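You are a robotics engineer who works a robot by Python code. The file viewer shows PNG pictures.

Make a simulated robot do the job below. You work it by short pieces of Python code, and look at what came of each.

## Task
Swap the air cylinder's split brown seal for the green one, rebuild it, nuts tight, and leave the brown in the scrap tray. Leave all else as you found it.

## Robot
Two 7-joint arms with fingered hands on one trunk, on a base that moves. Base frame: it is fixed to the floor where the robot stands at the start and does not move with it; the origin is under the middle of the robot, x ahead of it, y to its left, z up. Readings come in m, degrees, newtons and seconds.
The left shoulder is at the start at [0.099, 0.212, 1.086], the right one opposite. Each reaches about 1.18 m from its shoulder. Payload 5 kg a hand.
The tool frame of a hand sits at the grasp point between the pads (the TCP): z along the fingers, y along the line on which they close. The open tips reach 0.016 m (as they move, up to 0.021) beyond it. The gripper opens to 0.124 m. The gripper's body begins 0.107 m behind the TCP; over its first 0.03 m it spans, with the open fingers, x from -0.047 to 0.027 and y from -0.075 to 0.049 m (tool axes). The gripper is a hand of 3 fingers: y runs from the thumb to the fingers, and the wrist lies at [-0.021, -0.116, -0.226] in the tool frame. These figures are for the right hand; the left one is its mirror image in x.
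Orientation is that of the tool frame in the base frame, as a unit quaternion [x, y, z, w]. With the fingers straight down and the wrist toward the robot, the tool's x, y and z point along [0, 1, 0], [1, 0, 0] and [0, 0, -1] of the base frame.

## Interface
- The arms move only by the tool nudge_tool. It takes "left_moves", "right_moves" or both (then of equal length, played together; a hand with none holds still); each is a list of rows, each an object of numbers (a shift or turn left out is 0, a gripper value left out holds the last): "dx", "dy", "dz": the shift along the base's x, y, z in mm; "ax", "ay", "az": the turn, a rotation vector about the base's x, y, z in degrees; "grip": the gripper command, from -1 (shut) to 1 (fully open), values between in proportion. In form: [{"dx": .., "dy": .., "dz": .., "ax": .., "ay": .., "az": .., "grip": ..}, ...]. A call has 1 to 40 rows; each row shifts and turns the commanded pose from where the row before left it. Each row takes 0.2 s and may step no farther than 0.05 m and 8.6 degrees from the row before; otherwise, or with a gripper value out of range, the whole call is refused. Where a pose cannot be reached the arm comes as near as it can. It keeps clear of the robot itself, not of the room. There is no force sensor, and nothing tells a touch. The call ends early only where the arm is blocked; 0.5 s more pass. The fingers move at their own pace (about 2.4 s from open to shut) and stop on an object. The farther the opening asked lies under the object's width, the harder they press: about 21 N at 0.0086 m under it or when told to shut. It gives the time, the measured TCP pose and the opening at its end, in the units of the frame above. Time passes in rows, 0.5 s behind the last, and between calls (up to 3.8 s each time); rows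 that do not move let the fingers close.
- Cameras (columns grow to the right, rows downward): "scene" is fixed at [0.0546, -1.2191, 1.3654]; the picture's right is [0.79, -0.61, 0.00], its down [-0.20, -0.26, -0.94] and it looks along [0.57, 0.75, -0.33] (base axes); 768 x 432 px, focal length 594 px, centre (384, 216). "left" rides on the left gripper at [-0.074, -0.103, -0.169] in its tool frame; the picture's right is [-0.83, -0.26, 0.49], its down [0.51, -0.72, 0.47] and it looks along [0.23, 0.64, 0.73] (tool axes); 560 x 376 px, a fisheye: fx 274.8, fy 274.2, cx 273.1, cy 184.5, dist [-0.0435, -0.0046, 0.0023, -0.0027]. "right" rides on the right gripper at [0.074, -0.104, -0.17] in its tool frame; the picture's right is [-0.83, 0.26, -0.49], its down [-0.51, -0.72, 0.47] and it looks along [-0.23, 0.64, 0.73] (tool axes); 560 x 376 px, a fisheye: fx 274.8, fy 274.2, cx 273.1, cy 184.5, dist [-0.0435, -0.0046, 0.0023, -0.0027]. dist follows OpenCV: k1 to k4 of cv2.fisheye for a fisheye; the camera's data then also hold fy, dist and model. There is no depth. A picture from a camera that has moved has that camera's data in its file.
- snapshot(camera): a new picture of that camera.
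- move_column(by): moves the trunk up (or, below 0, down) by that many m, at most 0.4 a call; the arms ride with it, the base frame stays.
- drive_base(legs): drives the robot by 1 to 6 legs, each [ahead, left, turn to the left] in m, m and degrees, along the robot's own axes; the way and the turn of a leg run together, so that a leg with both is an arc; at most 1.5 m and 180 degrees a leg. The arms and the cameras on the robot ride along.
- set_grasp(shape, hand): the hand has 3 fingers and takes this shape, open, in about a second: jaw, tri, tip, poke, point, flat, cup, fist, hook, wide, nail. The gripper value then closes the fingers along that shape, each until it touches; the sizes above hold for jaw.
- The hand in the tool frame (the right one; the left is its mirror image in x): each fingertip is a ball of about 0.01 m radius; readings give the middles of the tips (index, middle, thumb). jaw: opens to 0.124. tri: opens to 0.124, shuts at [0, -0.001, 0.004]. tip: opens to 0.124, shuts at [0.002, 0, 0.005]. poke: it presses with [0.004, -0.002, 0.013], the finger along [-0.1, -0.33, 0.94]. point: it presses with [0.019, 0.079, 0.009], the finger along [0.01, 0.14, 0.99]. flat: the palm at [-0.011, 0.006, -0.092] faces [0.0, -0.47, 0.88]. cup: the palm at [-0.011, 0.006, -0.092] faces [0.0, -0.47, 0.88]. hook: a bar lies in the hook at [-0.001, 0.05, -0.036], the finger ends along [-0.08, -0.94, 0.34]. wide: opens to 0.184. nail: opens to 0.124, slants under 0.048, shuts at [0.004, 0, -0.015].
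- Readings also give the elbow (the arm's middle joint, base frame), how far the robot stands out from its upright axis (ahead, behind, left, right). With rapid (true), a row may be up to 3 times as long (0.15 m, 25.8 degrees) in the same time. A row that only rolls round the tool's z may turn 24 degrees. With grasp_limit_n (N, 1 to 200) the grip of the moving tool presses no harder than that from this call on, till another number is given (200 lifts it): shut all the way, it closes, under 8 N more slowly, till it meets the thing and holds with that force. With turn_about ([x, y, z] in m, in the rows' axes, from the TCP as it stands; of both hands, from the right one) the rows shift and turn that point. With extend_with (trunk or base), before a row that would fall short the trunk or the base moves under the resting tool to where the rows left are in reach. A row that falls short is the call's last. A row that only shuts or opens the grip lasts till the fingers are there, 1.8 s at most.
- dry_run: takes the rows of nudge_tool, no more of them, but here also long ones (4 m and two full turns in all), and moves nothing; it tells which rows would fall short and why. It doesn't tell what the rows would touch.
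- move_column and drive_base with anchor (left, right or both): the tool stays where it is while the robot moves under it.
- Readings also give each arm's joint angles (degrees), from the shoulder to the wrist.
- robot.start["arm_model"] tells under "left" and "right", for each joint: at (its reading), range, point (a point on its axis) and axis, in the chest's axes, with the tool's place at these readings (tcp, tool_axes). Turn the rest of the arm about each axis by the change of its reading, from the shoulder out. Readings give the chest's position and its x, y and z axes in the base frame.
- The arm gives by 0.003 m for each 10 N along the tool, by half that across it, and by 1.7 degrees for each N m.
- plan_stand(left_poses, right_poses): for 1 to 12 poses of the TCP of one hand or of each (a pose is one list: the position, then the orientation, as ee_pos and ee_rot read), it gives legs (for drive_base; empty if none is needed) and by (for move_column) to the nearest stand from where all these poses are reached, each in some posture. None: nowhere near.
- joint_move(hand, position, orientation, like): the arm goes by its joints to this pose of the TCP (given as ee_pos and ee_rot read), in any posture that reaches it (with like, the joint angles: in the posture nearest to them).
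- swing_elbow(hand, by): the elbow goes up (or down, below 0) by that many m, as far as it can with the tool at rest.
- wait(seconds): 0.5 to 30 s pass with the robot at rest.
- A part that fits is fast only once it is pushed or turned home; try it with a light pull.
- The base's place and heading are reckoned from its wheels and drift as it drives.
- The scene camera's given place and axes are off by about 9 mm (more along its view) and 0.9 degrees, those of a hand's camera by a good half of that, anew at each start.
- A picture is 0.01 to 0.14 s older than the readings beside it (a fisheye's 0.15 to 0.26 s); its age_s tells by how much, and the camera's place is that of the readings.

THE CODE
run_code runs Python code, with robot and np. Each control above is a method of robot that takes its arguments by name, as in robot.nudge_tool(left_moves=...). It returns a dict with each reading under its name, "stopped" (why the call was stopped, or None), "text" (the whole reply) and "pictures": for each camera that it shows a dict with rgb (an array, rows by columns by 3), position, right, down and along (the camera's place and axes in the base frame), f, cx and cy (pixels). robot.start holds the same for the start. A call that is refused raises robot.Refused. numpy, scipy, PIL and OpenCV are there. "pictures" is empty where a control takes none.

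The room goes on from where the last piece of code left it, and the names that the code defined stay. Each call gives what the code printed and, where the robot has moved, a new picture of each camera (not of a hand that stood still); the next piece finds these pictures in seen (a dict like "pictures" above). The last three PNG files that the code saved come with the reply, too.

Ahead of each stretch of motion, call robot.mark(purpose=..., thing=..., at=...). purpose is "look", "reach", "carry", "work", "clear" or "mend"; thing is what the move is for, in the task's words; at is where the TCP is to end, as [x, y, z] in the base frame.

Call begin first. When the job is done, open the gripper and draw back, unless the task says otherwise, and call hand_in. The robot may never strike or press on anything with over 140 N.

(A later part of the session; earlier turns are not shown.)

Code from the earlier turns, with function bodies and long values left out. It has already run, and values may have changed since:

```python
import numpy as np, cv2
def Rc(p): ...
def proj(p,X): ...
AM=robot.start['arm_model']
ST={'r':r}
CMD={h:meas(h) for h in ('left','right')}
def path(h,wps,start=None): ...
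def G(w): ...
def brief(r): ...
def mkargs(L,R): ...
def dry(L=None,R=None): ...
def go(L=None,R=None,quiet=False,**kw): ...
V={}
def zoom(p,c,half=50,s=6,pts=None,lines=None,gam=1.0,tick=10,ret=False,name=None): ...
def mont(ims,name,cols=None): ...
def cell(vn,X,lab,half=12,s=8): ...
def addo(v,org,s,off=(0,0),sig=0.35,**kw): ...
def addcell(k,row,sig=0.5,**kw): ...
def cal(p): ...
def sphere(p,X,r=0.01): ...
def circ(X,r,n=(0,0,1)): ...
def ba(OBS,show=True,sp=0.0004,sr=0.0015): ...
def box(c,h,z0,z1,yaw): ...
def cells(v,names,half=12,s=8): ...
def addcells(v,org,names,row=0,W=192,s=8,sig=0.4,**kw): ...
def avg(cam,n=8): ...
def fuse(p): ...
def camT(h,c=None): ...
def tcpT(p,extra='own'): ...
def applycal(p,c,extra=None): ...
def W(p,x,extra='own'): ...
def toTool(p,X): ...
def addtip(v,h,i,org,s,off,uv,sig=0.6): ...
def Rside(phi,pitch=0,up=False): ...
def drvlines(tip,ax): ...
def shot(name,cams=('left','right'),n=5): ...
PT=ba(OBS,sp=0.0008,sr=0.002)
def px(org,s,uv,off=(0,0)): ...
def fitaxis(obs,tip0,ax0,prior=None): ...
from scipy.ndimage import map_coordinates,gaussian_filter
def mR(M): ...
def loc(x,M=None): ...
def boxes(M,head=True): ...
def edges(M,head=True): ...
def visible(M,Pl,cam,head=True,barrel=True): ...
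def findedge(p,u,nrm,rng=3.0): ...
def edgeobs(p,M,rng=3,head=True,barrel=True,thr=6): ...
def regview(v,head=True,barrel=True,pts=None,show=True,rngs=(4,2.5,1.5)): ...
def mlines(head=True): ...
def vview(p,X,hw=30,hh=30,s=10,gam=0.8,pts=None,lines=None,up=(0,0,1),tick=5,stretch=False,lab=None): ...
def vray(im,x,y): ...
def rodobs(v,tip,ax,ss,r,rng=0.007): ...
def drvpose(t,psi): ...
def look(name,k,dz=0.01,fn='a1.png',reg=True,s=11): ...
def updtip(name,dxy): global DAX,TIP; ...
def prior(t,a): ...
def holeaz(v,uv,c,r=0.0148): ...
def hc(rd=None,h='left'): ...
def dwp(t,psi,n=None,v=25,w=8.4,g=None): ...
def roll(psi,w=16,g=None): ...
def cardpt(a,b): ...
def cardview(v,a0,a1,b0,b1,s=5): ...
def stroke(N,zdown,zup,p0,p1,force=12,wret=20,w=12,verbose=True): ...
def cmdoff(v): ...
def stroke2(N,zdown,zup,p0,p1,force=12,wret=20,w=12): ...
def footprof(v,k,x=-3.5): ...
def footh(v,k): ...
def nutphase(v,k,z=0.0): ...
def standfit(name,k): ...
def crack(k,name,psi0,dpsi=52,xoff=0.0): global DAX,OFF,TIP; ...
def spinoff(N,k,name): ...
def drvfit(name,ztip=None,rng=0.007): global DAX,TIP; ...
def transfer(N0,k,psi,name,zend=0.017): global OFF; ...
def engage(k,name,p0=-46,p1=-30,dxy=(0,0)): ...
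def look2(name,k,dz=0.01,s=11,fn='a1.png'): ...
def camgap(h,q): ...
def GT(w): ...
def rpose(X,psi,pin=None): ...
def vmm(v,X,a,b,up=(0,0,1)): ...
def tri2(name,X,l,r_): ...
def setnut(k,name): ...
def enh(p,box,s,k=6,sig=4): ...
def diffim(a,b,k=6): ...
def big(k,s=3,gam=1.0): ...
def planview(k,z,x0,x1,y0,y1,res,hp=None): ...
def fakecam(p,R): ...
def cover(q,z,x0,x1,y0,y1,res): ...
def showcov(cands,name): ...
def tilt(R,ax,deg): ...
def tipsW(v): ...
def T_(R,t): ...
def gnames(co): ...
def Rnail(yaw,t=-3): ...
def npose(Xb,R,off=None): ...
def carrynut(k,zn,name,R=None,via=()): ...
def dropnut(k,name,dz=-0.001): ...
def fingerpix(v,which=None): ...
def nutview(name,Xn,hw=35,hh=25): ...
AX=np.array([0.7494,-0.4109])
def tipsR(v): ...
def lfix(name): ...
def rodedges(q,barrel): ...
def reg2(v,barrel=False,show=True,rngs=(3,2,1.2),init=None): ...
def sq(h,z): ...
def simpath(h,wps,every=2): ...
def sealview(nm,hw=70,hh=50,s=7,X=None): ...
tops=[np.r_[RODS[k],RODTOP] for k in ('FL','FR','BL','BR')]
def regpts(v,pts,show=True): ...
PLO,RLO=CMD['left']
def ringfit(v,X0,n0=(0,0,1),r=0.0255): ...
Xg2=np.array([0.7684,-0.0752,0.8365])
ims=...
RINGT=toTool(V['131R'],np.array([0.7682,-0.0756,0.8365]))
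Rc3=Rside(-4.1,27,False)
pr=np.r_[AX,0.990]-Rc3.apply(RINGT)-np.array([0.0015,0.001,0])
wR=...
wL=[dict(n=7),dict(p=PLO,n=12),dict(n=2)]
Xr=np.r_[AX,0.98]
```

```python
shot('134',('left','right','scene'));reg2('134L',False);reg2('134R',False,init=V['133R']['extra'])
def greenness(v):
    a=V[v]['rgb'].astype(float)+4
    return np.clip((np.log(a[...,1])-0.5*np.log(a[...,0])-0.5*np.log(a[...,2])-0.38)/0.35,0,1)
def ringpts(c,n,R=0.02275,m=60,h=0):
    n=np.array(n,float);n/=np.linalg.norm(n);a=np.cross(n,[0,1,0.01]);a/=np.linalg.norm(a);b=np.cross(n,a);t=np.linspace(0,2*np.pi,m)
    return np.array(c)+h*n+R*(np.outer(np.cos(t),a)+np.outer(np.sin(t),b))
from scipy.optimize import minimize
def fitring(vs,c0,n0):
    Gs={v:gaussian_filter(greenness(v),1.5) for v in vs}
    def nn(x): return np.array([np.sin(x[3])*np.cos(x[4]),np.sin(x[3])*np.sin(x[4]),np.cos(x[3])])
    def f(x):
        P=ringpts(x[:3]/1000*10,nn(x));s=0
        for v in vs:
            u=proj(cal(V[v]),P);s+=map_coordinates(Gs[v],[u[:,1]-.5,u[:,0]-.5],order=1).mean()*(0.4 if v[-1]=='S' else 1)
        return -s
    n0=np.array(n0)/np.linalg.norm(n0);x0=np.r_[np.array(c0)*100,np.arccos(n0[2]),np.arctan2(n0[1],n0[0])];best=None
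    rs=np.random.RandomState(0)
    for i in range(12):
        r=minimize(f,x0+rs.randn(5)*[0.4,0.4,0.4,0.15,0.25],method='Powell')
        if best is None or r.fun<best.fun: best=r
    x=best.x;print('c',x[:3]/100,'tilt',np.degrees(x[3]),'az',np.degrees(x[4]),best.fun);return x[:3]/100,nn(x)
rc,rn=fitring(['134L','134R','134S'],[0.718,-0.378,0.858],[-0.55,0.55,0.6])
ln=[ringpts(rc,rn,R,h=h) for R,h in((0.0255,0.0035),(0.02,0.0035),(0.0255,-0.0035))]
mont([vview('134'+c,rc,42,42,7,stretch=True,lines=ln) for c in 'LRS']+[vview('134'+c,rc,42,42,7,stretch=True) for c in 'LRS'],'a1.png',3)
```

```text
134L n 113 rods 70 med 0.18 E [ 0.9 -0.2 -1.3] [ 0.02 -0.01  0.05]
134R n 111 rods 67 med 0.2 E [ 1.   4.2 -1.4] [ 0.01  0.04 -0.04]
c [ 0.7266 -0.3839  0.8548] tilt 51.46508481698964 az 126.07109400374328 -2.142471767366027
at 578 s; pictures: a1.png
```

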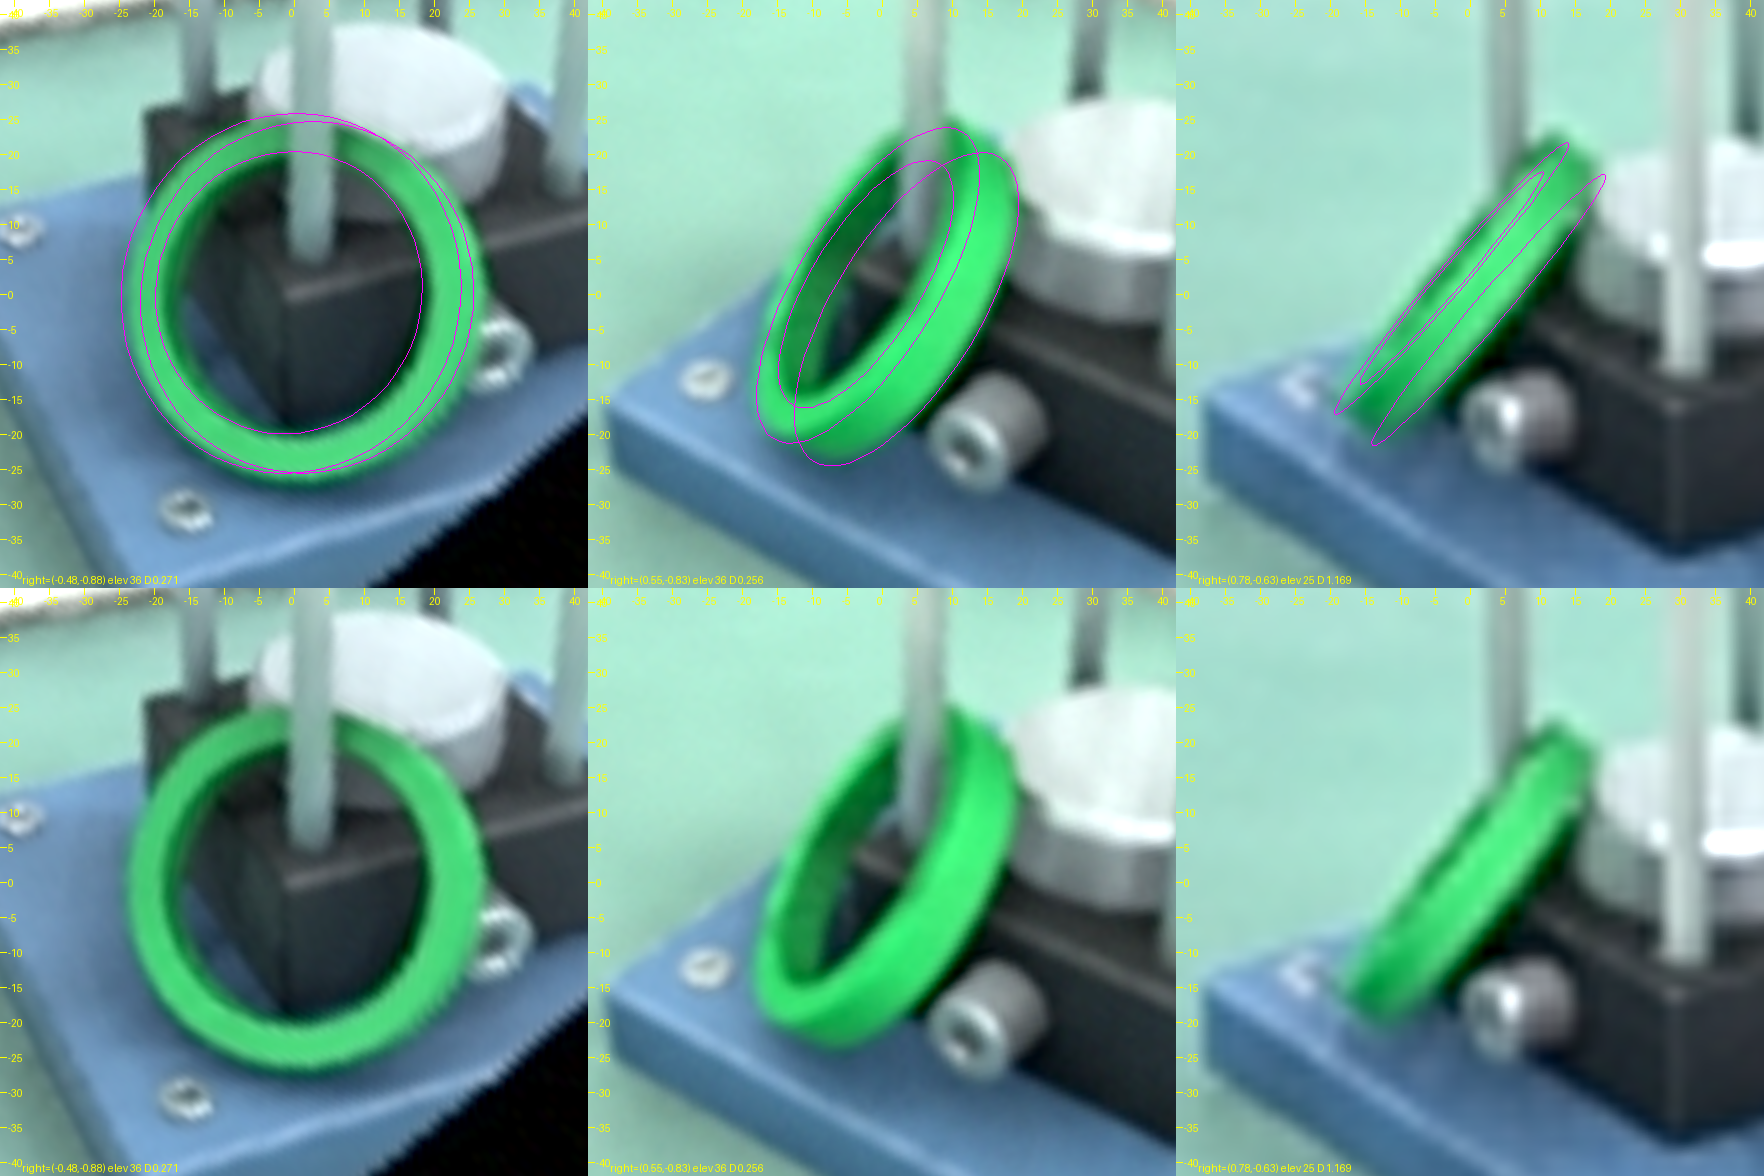

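```python
BM=np.array([-0.0003,-0.0013,0.0044])   # closed ball middle in the tool frame
rc=np.array([0.7261,-0.3845,0.8547])
Rp=Rside(-54,56,False);pp=rc-Rp.apply(BM)-np.array([0.002,0.001,-0.001])
RA=Rside(85.9,50,True);nA=(RA*Rp.inv()).apply(rn);print('ring normal after turn',nA,np.degrees(np.arccos(abs(nA[2]))))
wR=[dict(d=[-0.003,0,0.006],n=2,g=GT(0.072)),dict(p=pp+[-0.004,0.005,0.14],R=Rp,n=8),dict(p=pp+[-0.004,0.005,0.05],n=4),dict(p=pp+[-0.002,0.003,0.014],n=3),dict(n=2)]
wL=[dict(p=PLO+[0,0.11,0.0],n=5)]
dry(L=wL,R=wR);simpath('right',wR,3)
```

```text
ring normal after turn [-0.0284 -0.3822  0.9236] 22.535001721596288
19 rows: every row is in reach
left fingertips at the last pose, as now bent (base frame): [[0.765, -0.14, 1.041], [0.768, -0.116, 1.039], [0.743, -0.126, 1.003]]
right fingertips at the last pose, as now bent (base frame): [[0.732, -0.374, 0.868], [0.707, -0.367, 0.929], [0.712, -0.391, 0.871]]
0 [ 0.742 -0.41   0.996] q [  94.   51. -110.  135.  -12.  -51.   19.] elbow [ 0.51 -0.94  1.24] wrist [ 0.54 -0.51  1.12] e 0.0001 (np.float64(0.102), np.float64(0.043))
3 [ 0.736 -0.402  0.999] q [  93.   45. -106.  137.   -4.  -66.   25.] elbow [ 0.54 -0.9   1.23] wrist [ 0.53 -0.47  1.14] e 0.0 (np.float64(0.103), np.float64(0.041))
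6 [ 0.728 -0.39   0.999] q [ 91.  37. -99. 135.   9. -85.  35.] elbow [ 0.58 -0.85  1.21] wrist [ 0.54 -0.41  1.17] e 0.0 (np.float64(0.103), np.float64(0.042))
9 [ 0.72  -0.378  0.999] q [ 88.  31. -91. 130.  22. -99.  46.] elbow [ 0.6  -0.8   1.19] wrist [ 0.56 -0.36  1.2 ] e 0.0 (np.float64(0.101), np.float64(0.045))
12 [ 0.72  -0.378  0.932] q [ 84.  31. -95. 127.  15. -95.  48.] elbow [ 0.59 -0.8   1.16] wrist [ 0.56 -0.36  1.13] e 0.0 (np.float64(0.098), np.float64(0.052))
15 [ 0.721 -0.379  0.885] q [ 81.  31. -98. 124.  11. -92.  49.] elbow [ 0.58 -0.8   1.14] wrist [ 0.56 -0.36  1.08] e 0.0002 (np.float64(0.095), np.float64(0.058))
18 [ 0.722 -0.38   0.873] q [ 80.  31. -99. 123.  10. -91.  49.] elbow [ 0.57 -0.8   1.13] wrist [ 0.56 -0.36  1.07] e 0.0002 (np.float64(0.094), np.float64(0.059))
at 578 s; pictures: scene
```

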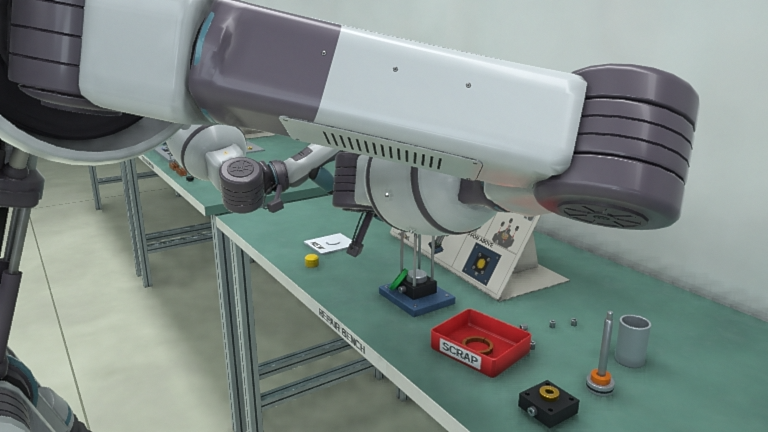

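```python
print(AM['right']['range'])
robot.mark(purpose="mend",thing="green seal",at=list(pp))
go(L=wL,R=wR)
shot('135',('left','right','scene'));reg2('135R',False,init=np.zeros(6),rngs=(4,3,2,1.2))
print(tipsR('135'),W(V['135R'],BM))
mont([vview('135'+c,rc,60,50,5,stretch=True,pts=[rc,W(V['135R'],BM)],lines=[sphere(V['135'+c],x,0.0095) for x in tipsR('135')]+[ringpts(rc,rn,0.0255)]) for c in 'LRS'],'a1.png',3)
```

```text
[[-66.0, 170.0], [-23.0, 147.0], [-147.0, 147.0], [2.0, 144.0], [-164.0, 164.0], [-115.0, 115.0], [-172.0, 172.0]]
t 581.7 stopped: None chest [0.1743, -0.3725, 1.3361]
left [ 0.7527 -0.1293  1.0265] err mm [-0.  -1.6  1.5] deg [-0.02 -0.01 -0.04] w 0.024 q [93.4, 72.3, -122.6, 132.3, -58.6, -68.9, 124.4]
right [ 0.7211 -0.381   0.8741] err mm [-0.5 -1.5  0.9] deg [0.11 0.29 0.01] w 0.0681 q [81.1, 30.8, -99.1, 122.7, 11.0, -90.2, 49.9]
135R n 41 rods 13 med 0.23 E [ 2.1  1.4 -1.1] [-0.09  0.07  0.  ]
[array([ 0.7625, -0.3542,  0.8689]), array([ 0.7099, -0.3642,  0.928 ]), array([ 0.6885, -0.4083,  0.8702])] [ 0.7252 -0.3822  0.8694]
at 582 s; pictures: scene, right, left, a1.png
```

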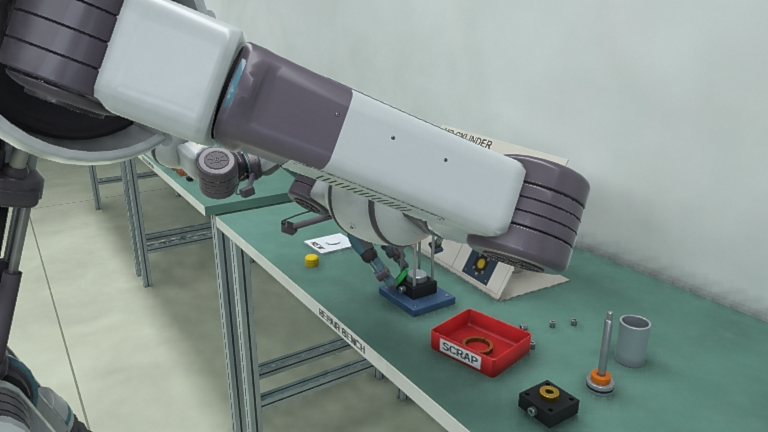

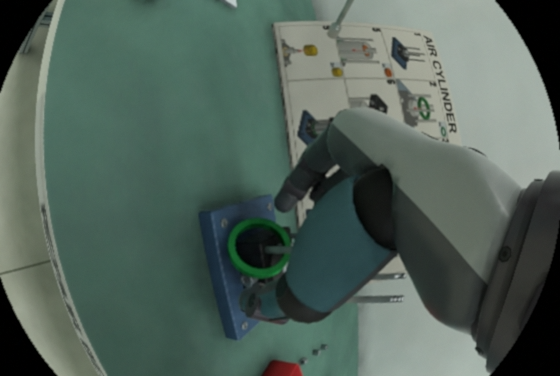

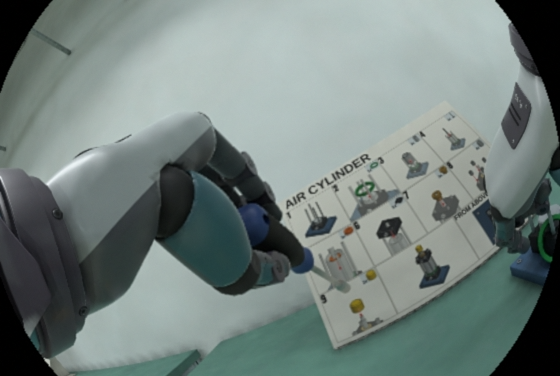

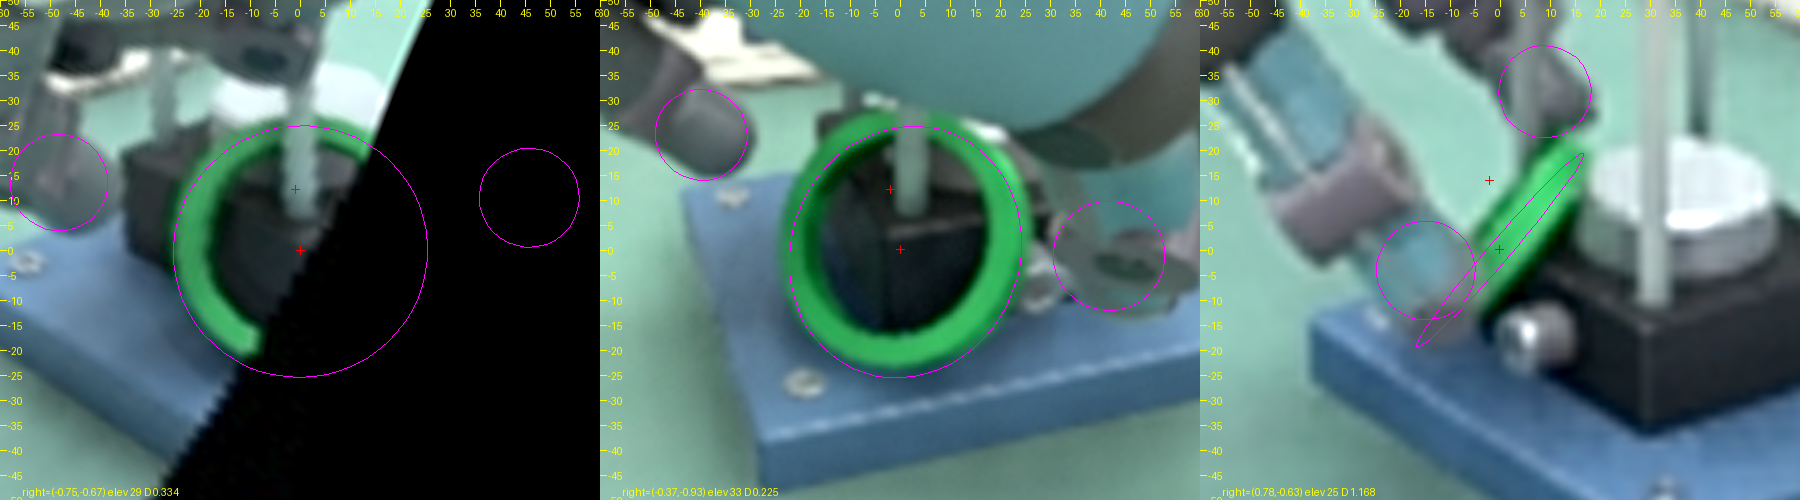

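```python
print({k:np.round(PT[k],4) for k in ('sFL','sFR','sBL','sBR')})
a=zoom(V['135R'],(245,265),(55,80),6,pts=[PT[k] for k in ('sFL','sFR','sBL')],lines=[ringpts(rc,rn,0.0255,h=0.0035)],gam=0.7)
b=zoom(V['135R'],(385,285),(30,30),10,pts=tops)
mont([a,b],'a1.png')
```

```text
{'sFL': array([ 0.7148, -0.3601,  0.8342]), 'sFR': array([ 0.7076, -0.4561,  0.8353]), 'sBL': array([ 0.7911, -0.3656,  0.8347]), 'sBR': array([ 0.7837, -0.4619,  0.8353])}
at 582 s; pictures: a1.png
```

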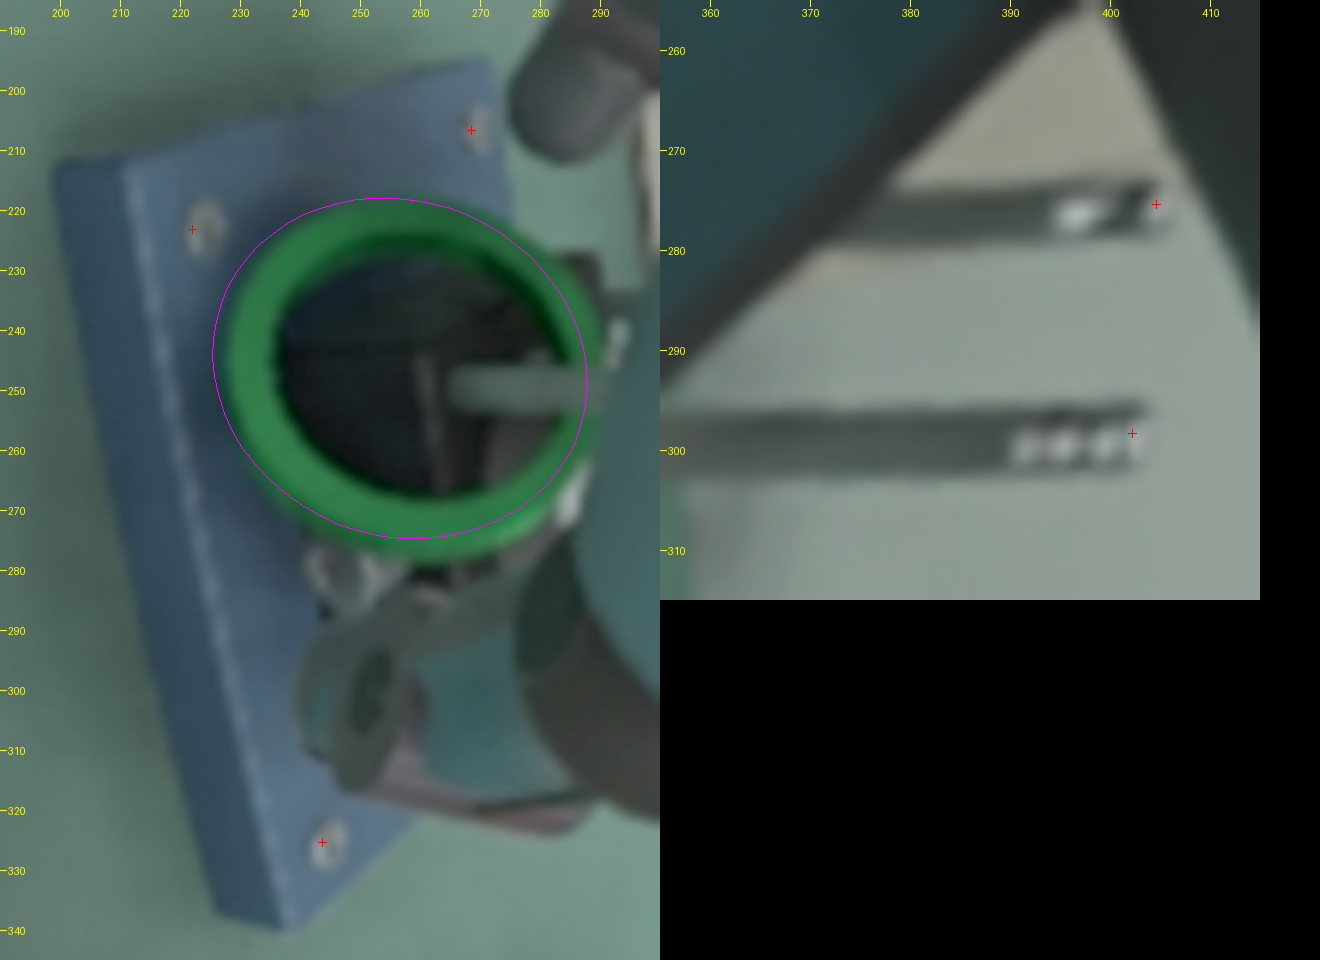

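```python
regpts('135R',[(PT['sFL'],(224.2,223.2)),(PT['sFR'],(244.8,325.8)),(PT['sBL'],(269.6,206.7)),(tops[3],(405,275.8)),(tops[1],(403.2,298.8))])
reg2('135L',False,init=V['134L']['extra'])
rc,rn=fitring(['134L','134R','134S','135R'],rc,rn)
print(tipsR('135'),W(V['135R'],BM))
ln=[ringpts(rc,rn,R,h=h) for R,h in((0.0255,0.0035),(0.0255,-0.0035))]
mont([vview('135'+c,rc,55,45,8,stretch=True,pts=[rc,W(V['135R'],BM)],lines=[sphere(V['135'+c],x,0.0095) for x in tipsR('135')]+ln) for c in 'RS'],'a1.png',2)
```

```text
135R res [-0.5  0.4  0.1 -0.3  0.1  0.3  0.3 -0.1 -0.1 -0.3] E [ 1.2  2.  -1.9] [-0.19  0.03  0.06]
135L n 30 rods 14 med 0.14 E [0.3 0.4 0.2] [ 0.01 -0.01  0.03]
c [ 0.7266 -0.3842  0.8551] tilt 51.973350388188564 az 127.03796775104342 -3.076782165702527
[array([ 0.7616, -0.3536,  0.8681]), array([ 0.709 , -0.3635,  0.9271]), array([ 0.6876, -0.4077,  0.8695])] [ 0.7244 -0.3816  0.8687]
at 582 s; pictures: a1.png
```

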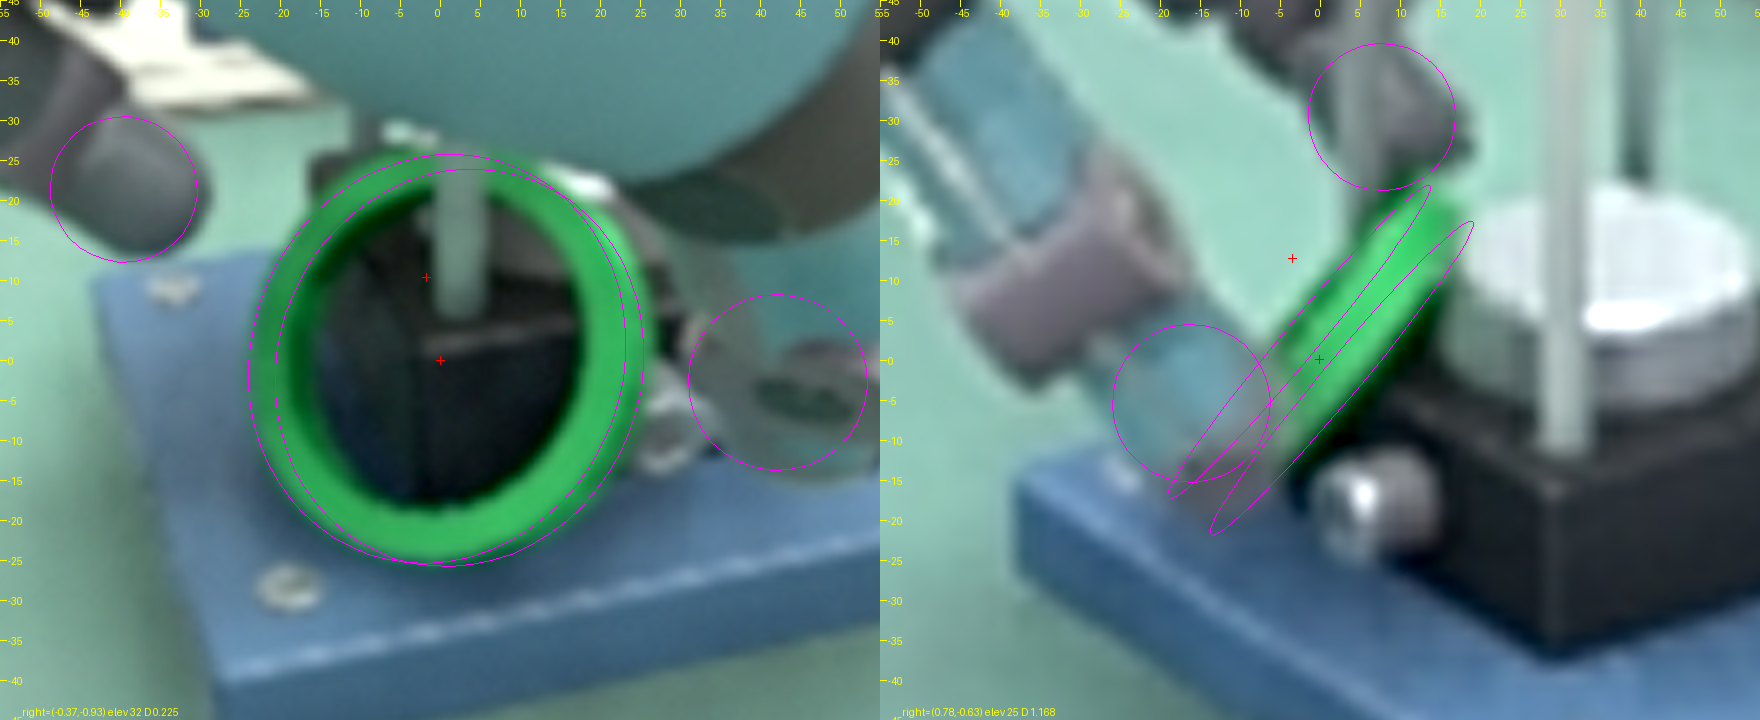

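```python
def regscrews(v,init,extra_pts=()):
    """centroid of the plate screws near their predicted places"""
    p=V[v];p['extra']=np.array(init).copy();g=p['rgb'].astype(float);g=g[...,0]*0.7+g[...,1]*0.3;pts=list(extra_pts)
    return pts
go(R=[dict(d=[0.0021,-0.0027,-0.009],n=2,g=GT(0.061)),dict(d=[0,0,-0.0042],n=2),dict(n=2)])
shot('136',('right','scene'));V['136R']['extra']=V['135R']['extra'].copy()
print(tipsR('136'),W(V['136R'],BM))
mont([vview('136'+c,rc,55,45,8,stretch=True,pts=[rc,W(V['136R'],BM),PT['sFL'],PT['sFR'],PT['sBL']],lines=[sphere(V['136'+c],x,0.0095) for x in tipsR('136')]+ln) for c in 'RS'],'a1.png',2)
```

```text
t 583.0 stopped: None chest [0.1743, -0.3725, 1.3361]
left [ 0.7526 -0.1293  1.0264] err mm [-0.1 -1.6  1.4] deg [-0.02 -0.01 -0.04] w 0.024 q [93.4, 72.3, -122.6, 132.3, -58.6, -68.9, 124.4]
right [ 0.7242 -0.3829  0.8614] err mm [ 0.5 -0.7  1.4] deg [0.11 0.29 0.01] w 0.0611 q [80.3, 31.0, -99.4, 121.7, 9.9, -89.1, 50.0]
[array([ 0.759 , -0.3583,  0.8564]), array([ 0.7108, -0.3652,  0.9152]), array([ 0.6944, -0.4058,  0.8573])] [ 0.7261 -0.3833  0.8567]
at 583 s; pictures: scene, right, a1.png
```

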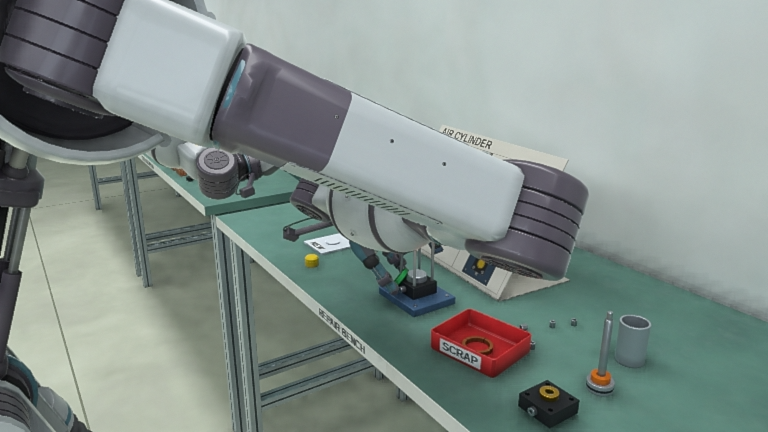

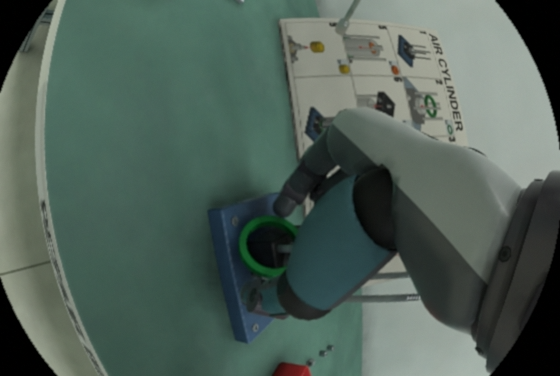

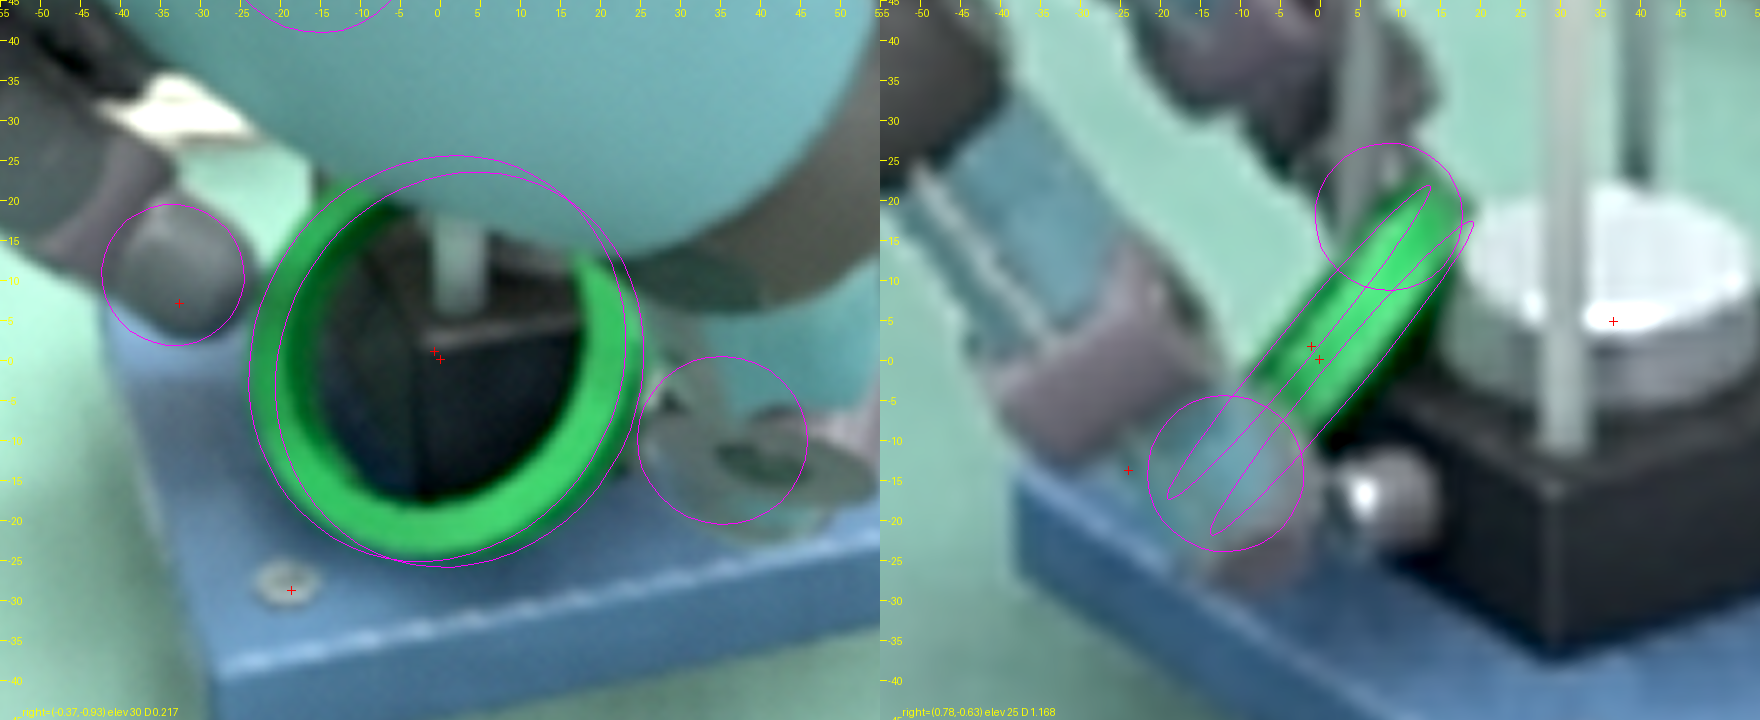

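```python
go(R=[dict(n=1,g=-1)],grasp_limit_n=10);print(ST['r']['right_fingertips'])
shot('137',('right','scene'));V['137R']['extra']=V['135R']['extra'].copy()
ims=[vview('137'+c,rc,55,40,8,stretch=True) for c in 'RS']
if ST['r']['right_grip_width']>0.04:
    go(R=[dict(d=[0,0,0.006],n=2),dict(d=[0,0,0.024],n=3),dict(n=1)])
    shot('138',('right','scene'));V['138R']['extra']=V['135R']['extra'].copy()
    ims+=[vview('138'+c,rc+[0,0,0.03],55,40,8,stretch=True) for c in 'RS']
mont(ims,'a1.png',2)
```

```text
t 584.6 stopped: None chest [0.1743, -0.3725, 1.336]
left [ 0.7526 -0.1293  1.0263] err mm [-0.1 -1.6  1.3] deg [-0.02 -0.01 -0.04] w 0.024 q [93.4, 72.3, -122.6, 132.3, -58.6, -69.0, 124.4]
right [ 0.7242 -0.3829  0.8615] err mm [ 0.5 -0.7  1.5] deg [0.11 0.29 0.01] w 0.0472 q [80.3, 31.0, -99.4, 121.7, 9.9, -89.1, 50.0]
[[0.001, 0.0325, 0.005], [-0.0131, -0.0048, -0.0643], [0.0006, -0.0332, 0.0025]]
t 586.0 stopped: None chest [0.1736, -0.3734, 1.3368]
left [ 0.7526 -0.1293  1.0261] err mm [-0.1 -1.6  1.1] deg [-0.02 -0.01 -0.04] w 0.0226 q [93.2, 72.2, -122.7, 132.1, -58.7, -69.0, 124.5]
right [ 0.7236 -0.3836  0.8901] err mm [-0.1 -1.4  0.1] deg [0.19 0.28 0.19] w 0.0472 q [82.0, 31.3, -98.1, 123.7, 12.4, -90.7, 49.2]
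at 586 s; pictures: scene, right, a1.png
```

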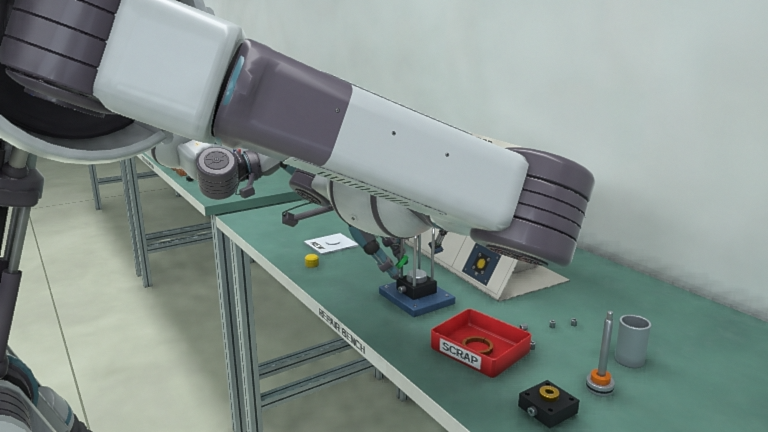

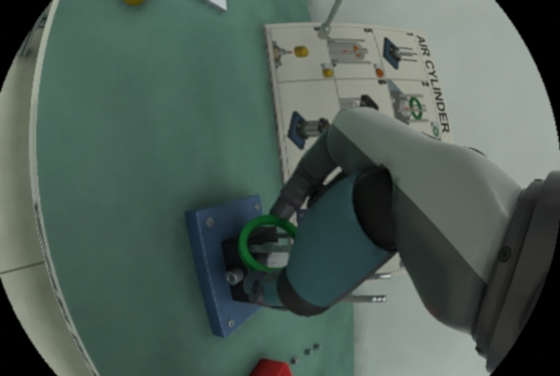

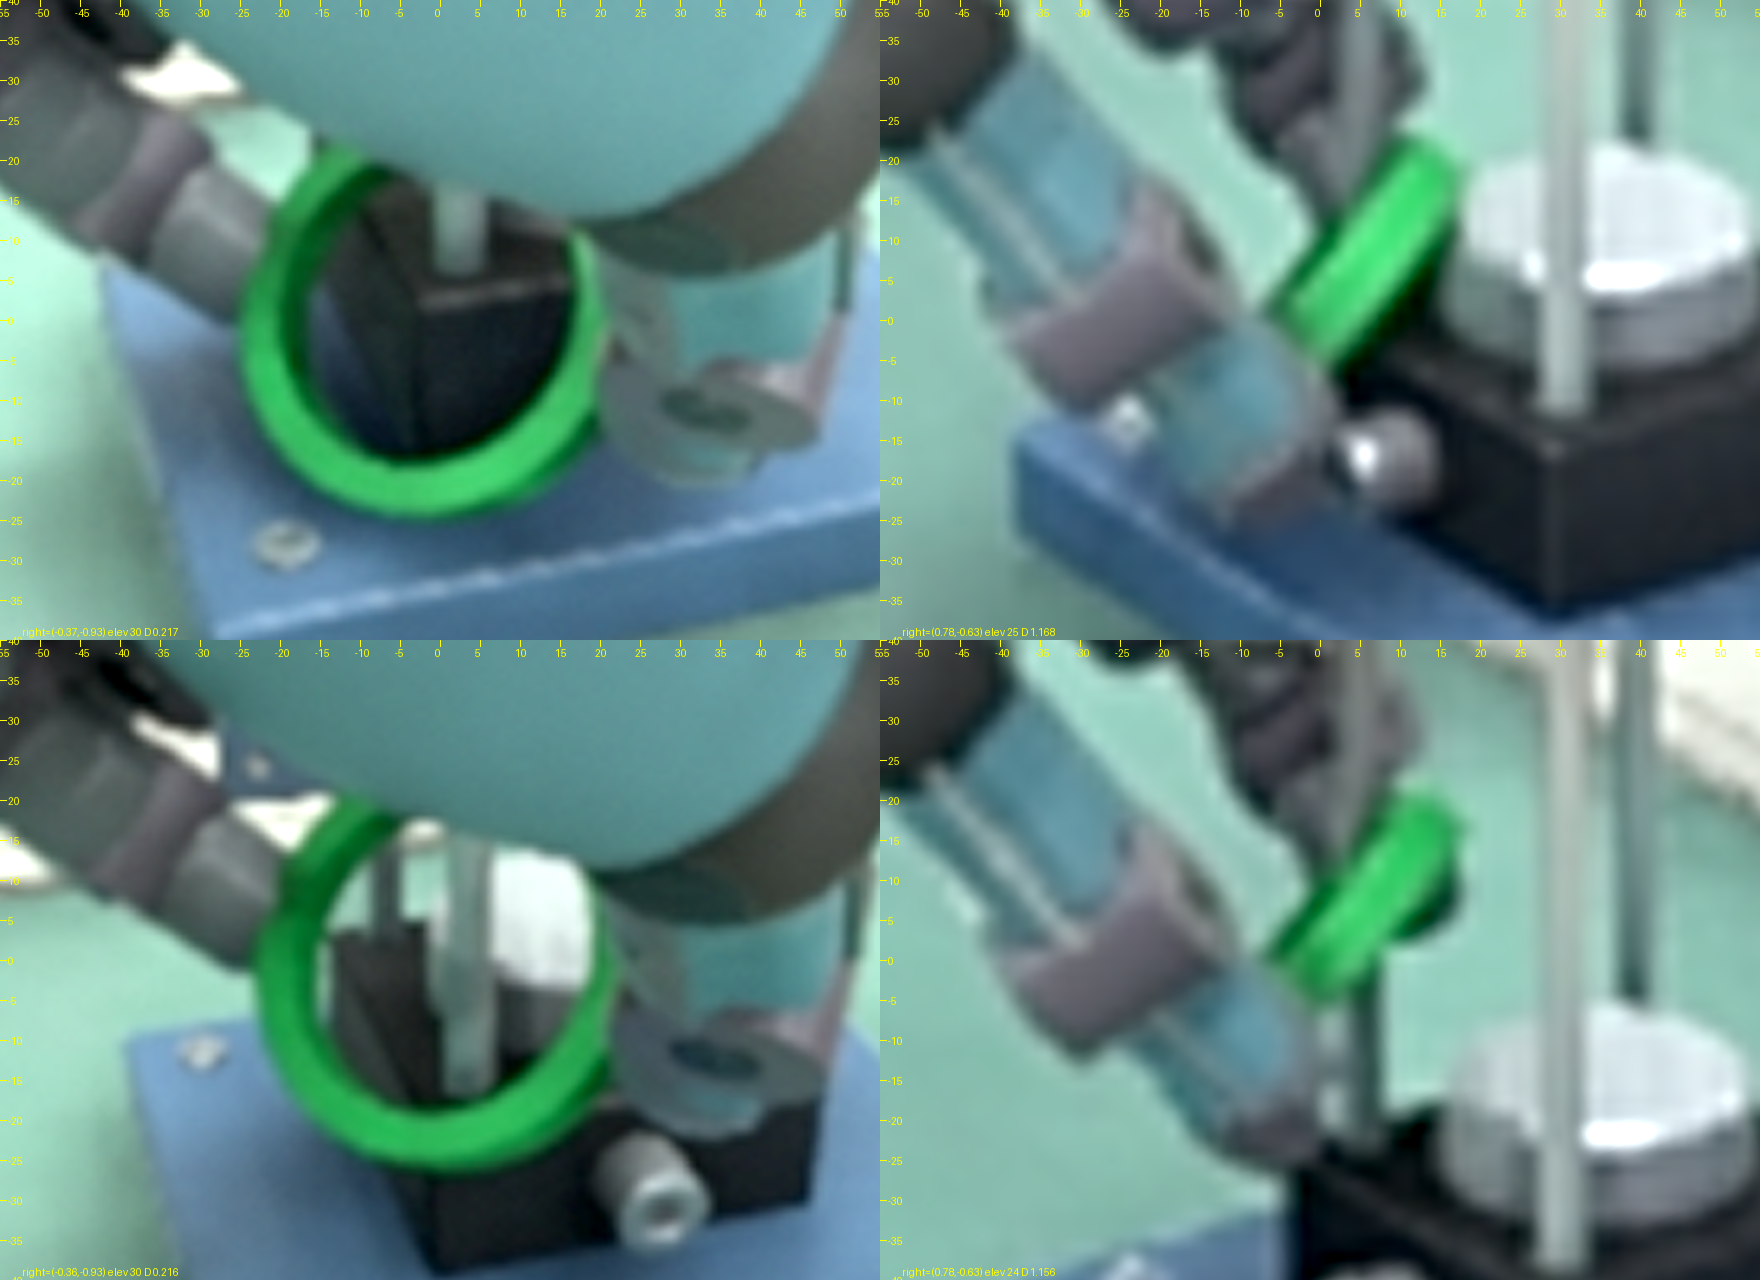

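```python
pa=np.r_[AX,1.002]-RA.apply(BM)-np.array([0.002,0.0,-0.001])
robot.mark(purpose="carry",thing="green seal",at=list(np.r_[pa[:2],0.868]))
wR=[dict(d=[-0.001,0.001,0.122],n=7),dict(p=pa+[0,0,0.004],R=RA,n=11),dict(p=pa,n=2),dict(n=2)]
wL=[dict(n=14),dict(p=PLO,n=6),dict(n=2)]
dry(L=wL,R=wR);simpath('right',wR,4)
go(L=wL,R=wR)
shot('139',('left','right','scene'));reg2('139L',False);reg2('139R',False,init=np.zeros(6),rngs=(4,3,2,1.2))
print(W(V['139R'],BM))
c1,n1=fitring(['139L','139R'],W(V['139R'],BM),nA)
ln=[ringpts(c1,n1,R,h=h) for R,h in((0.0255,0.0035),(0.0255,-0.0035))]
mont([vview('139'+c,np.r_[AX,0.99],55,45,8,stretch=True,pts=tops,lines=ln) for c in 'LR'],'a1.png')
```

```text
22 rows: every row is in reach
left fingertips at the last pose, as now bent (base frame): [[0.765, -0.249, 1.041], [0.767, -0.225, 1.039], [0.743, -0.237, 1.002]]
right fingertips at the last pose, as now bent (base frame): [[0.783, -0.413, 1.004], [0.743, -0.47, 1.053], [0.718, -0.411, 1.005]]
0 [ 0.724 -0.382  0.907] q [ 83.  31. -97. 125.  14. -92.  49.] elbow [ 0.58 -0.8   1.15] wrist [ 0.57 -0.36  1.11] e 0.0 (np.float64(0.096), np.float64(0.056))
4 [ 0.723 -0.382  0.977] q [ 87.  31. -93. 129.  20. -97.  47.] elbow [ 0.59 -0.8   1.18] wrist [ 0.57 -0.36  1.18] e 0.0 (np.float64(0.1), np.float64(0.049))
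8 [ 0.727 -0.387  1.012] q [ 86.  36. -84. 131.  27. -92.  54.] elbow [ 0.57 -0.84  1.19] wrist [ 0.58 -0.4   1.22] e 0.0 (np.float64(0.092), np.float64(0.061))
12 [ 0.737 -0.399  1.011] q [ 76.  46. -73. 131.  33. -76.  70.] elbow [ 0.51 -0.9   1.16] wrist [ 0.61 -0.48  1.22] e 0.0 (np.float64(0.064), np.float64(0.09))
16 [ 0.746 -0.411  1.011] q [ 65.  53. -64. 130.  35. -58.  88.] elbow [ 0.43 -0.95  1.13] wrist [ 0.62 -0.55  1.18] e 0.0 (np.float64(0.035), np.float64(0.105))
20 [ 0.749 -0.414  1.007] q [ 61.  54. -62. 129.  34. -53.  93.] elbow [ 0.42 -0.96  1.13] wrist [ 0.62 -0.57  1.17] e 0.0 (np.float64(0.034), np.float64(0.106))
21 [ 0.749 -0.414  1.007] q [ 61.  54. -62. 129.  34. -53.  93.] elbow [ 0.42 -0.96  1.13] wrist [ 0.62 -0.57  1.17] e 0.0 (np.float64(0.034), np.float64(0.106))
t 590.8 stopped: None chest [0.1731, -0.3735, 1.3354]
left [ 0.7525 -0.2396  1.025 ] err mm [-0.2 -1.9  0. ] deg [-0.02 -0.01 -0.04] w 0.0225 q [90.3, 57.3, -119.8, 133.8, -51.2, -81.3, 114.5]
right [ 0.7505 -0.4149  1.0073] err mm [ 2.  -1.3  0.7] deg [ 0.23 -0.08  0.02] w 0.0459 q [61.9, 54.6, -61.5, 129.0, 34.8, -52.6, 92.8]
139L n 117 rods 68 med 0.19 E [ 0.6  0.7 -1. ] [ 0.04 -0.04  0.02]
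139R n 62 rods 22 med 0.26 E [2.3 0.4 0.2] [ 0.06 -0.03  0.01]
[ 0.7522 -0.4109  1.0048]
c [ 0.7537 -0.4104  1.0037] tilt 20.71520413802403 az -94.08478568683826 -1.147874480868023
at 591 s; pictures: scene, right, left, a1.png
```

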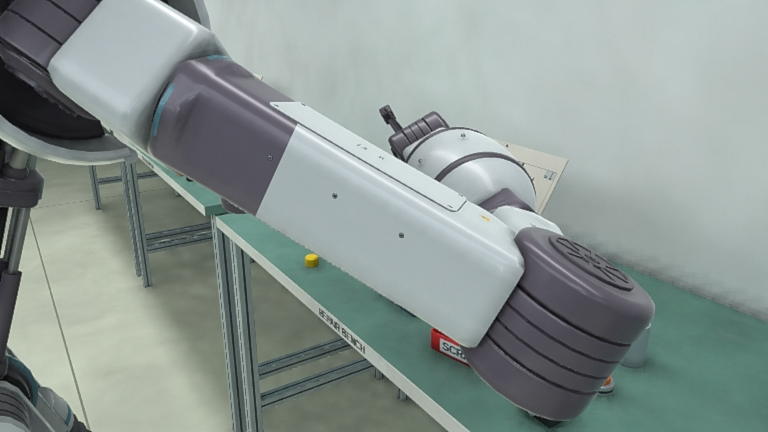

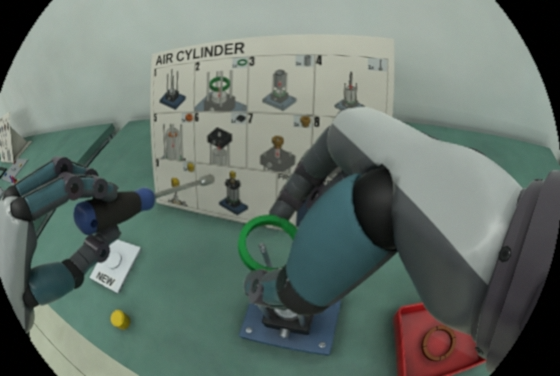

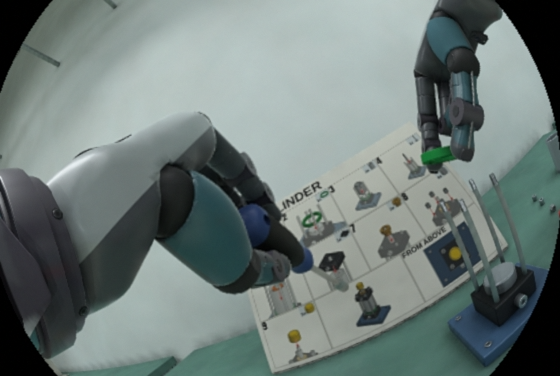

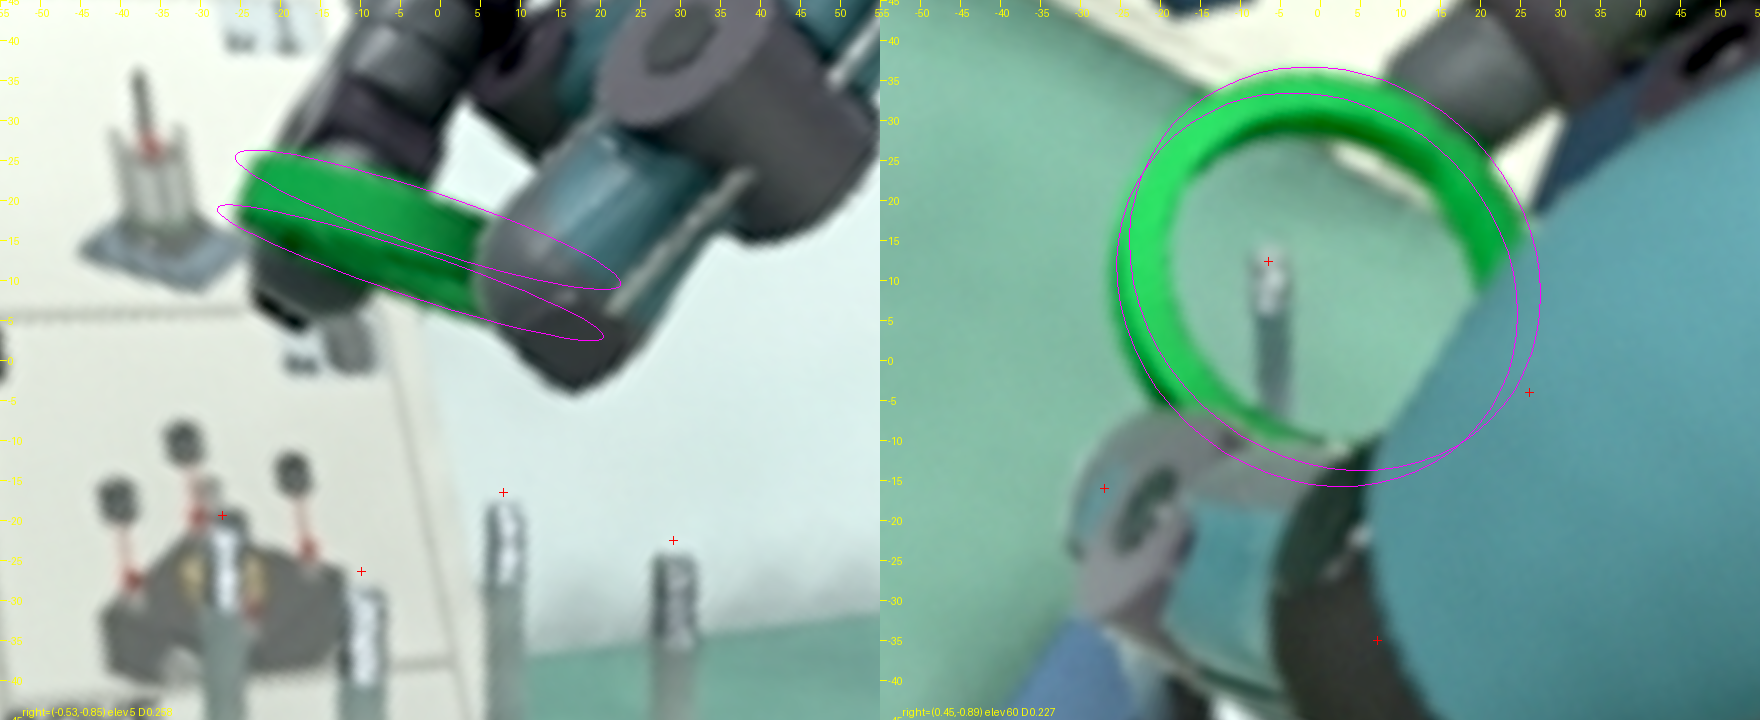

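```python
go(R=[dict(d=[-0.0025,0.0004,-0.020],n=3),dict(n=2)])
shot('140');reg2('140L',False);reg2('140R',False,init=V['139R']['extra'])
c1=W(V['140R'],BM);print(c1)
c0=np.r_[AX,c1[2]-0.001]
ln=[ringpts(c0,n1,R,h=h) for R,h in((0.0255,0.0035),(0.0255,-0.0035),(0.02,0.0035))]
mont([vview('140'+c,np.r_[AX,0.98],45,35,10,stretch=True,pts=tops,lines=ln) for c in 'LR'],'a1.png')
```

```text
t 591.9 stopped: None chest [0.173, -0.3736, 1.3354]
left [ 0.7525 -0.2397  1.0253] err mm [-0.2 -2.   0.3] deg [-0.02 -0.01 -0.04] w 0.0225 q [90.3, 57.4, -119.8, 133.8, -51.2, -81.3, 114.5]
right [ 0.7488 -0.4145  0.987 ] err mm [ 2.8 -1.3  0.4] deg [ 0.31 -0.    0.05] w 0.0459 q [59.8, 54.4, -61.8, 128.3, 32.6, -51.1, 92.8]
140L n 118 rods 67 med 0.16 E [ 0.9  0.8 -1.6] [ 0.02 -0.02  0.03]
140R n 65 rods 22 med 0.23 E [1.8 1.2 0.2] [ 0.07 -0.03  0.01]
[ 0.7495 -0.4108  0.9844]
at 592 s; pictures: scene, right, a1.png
```

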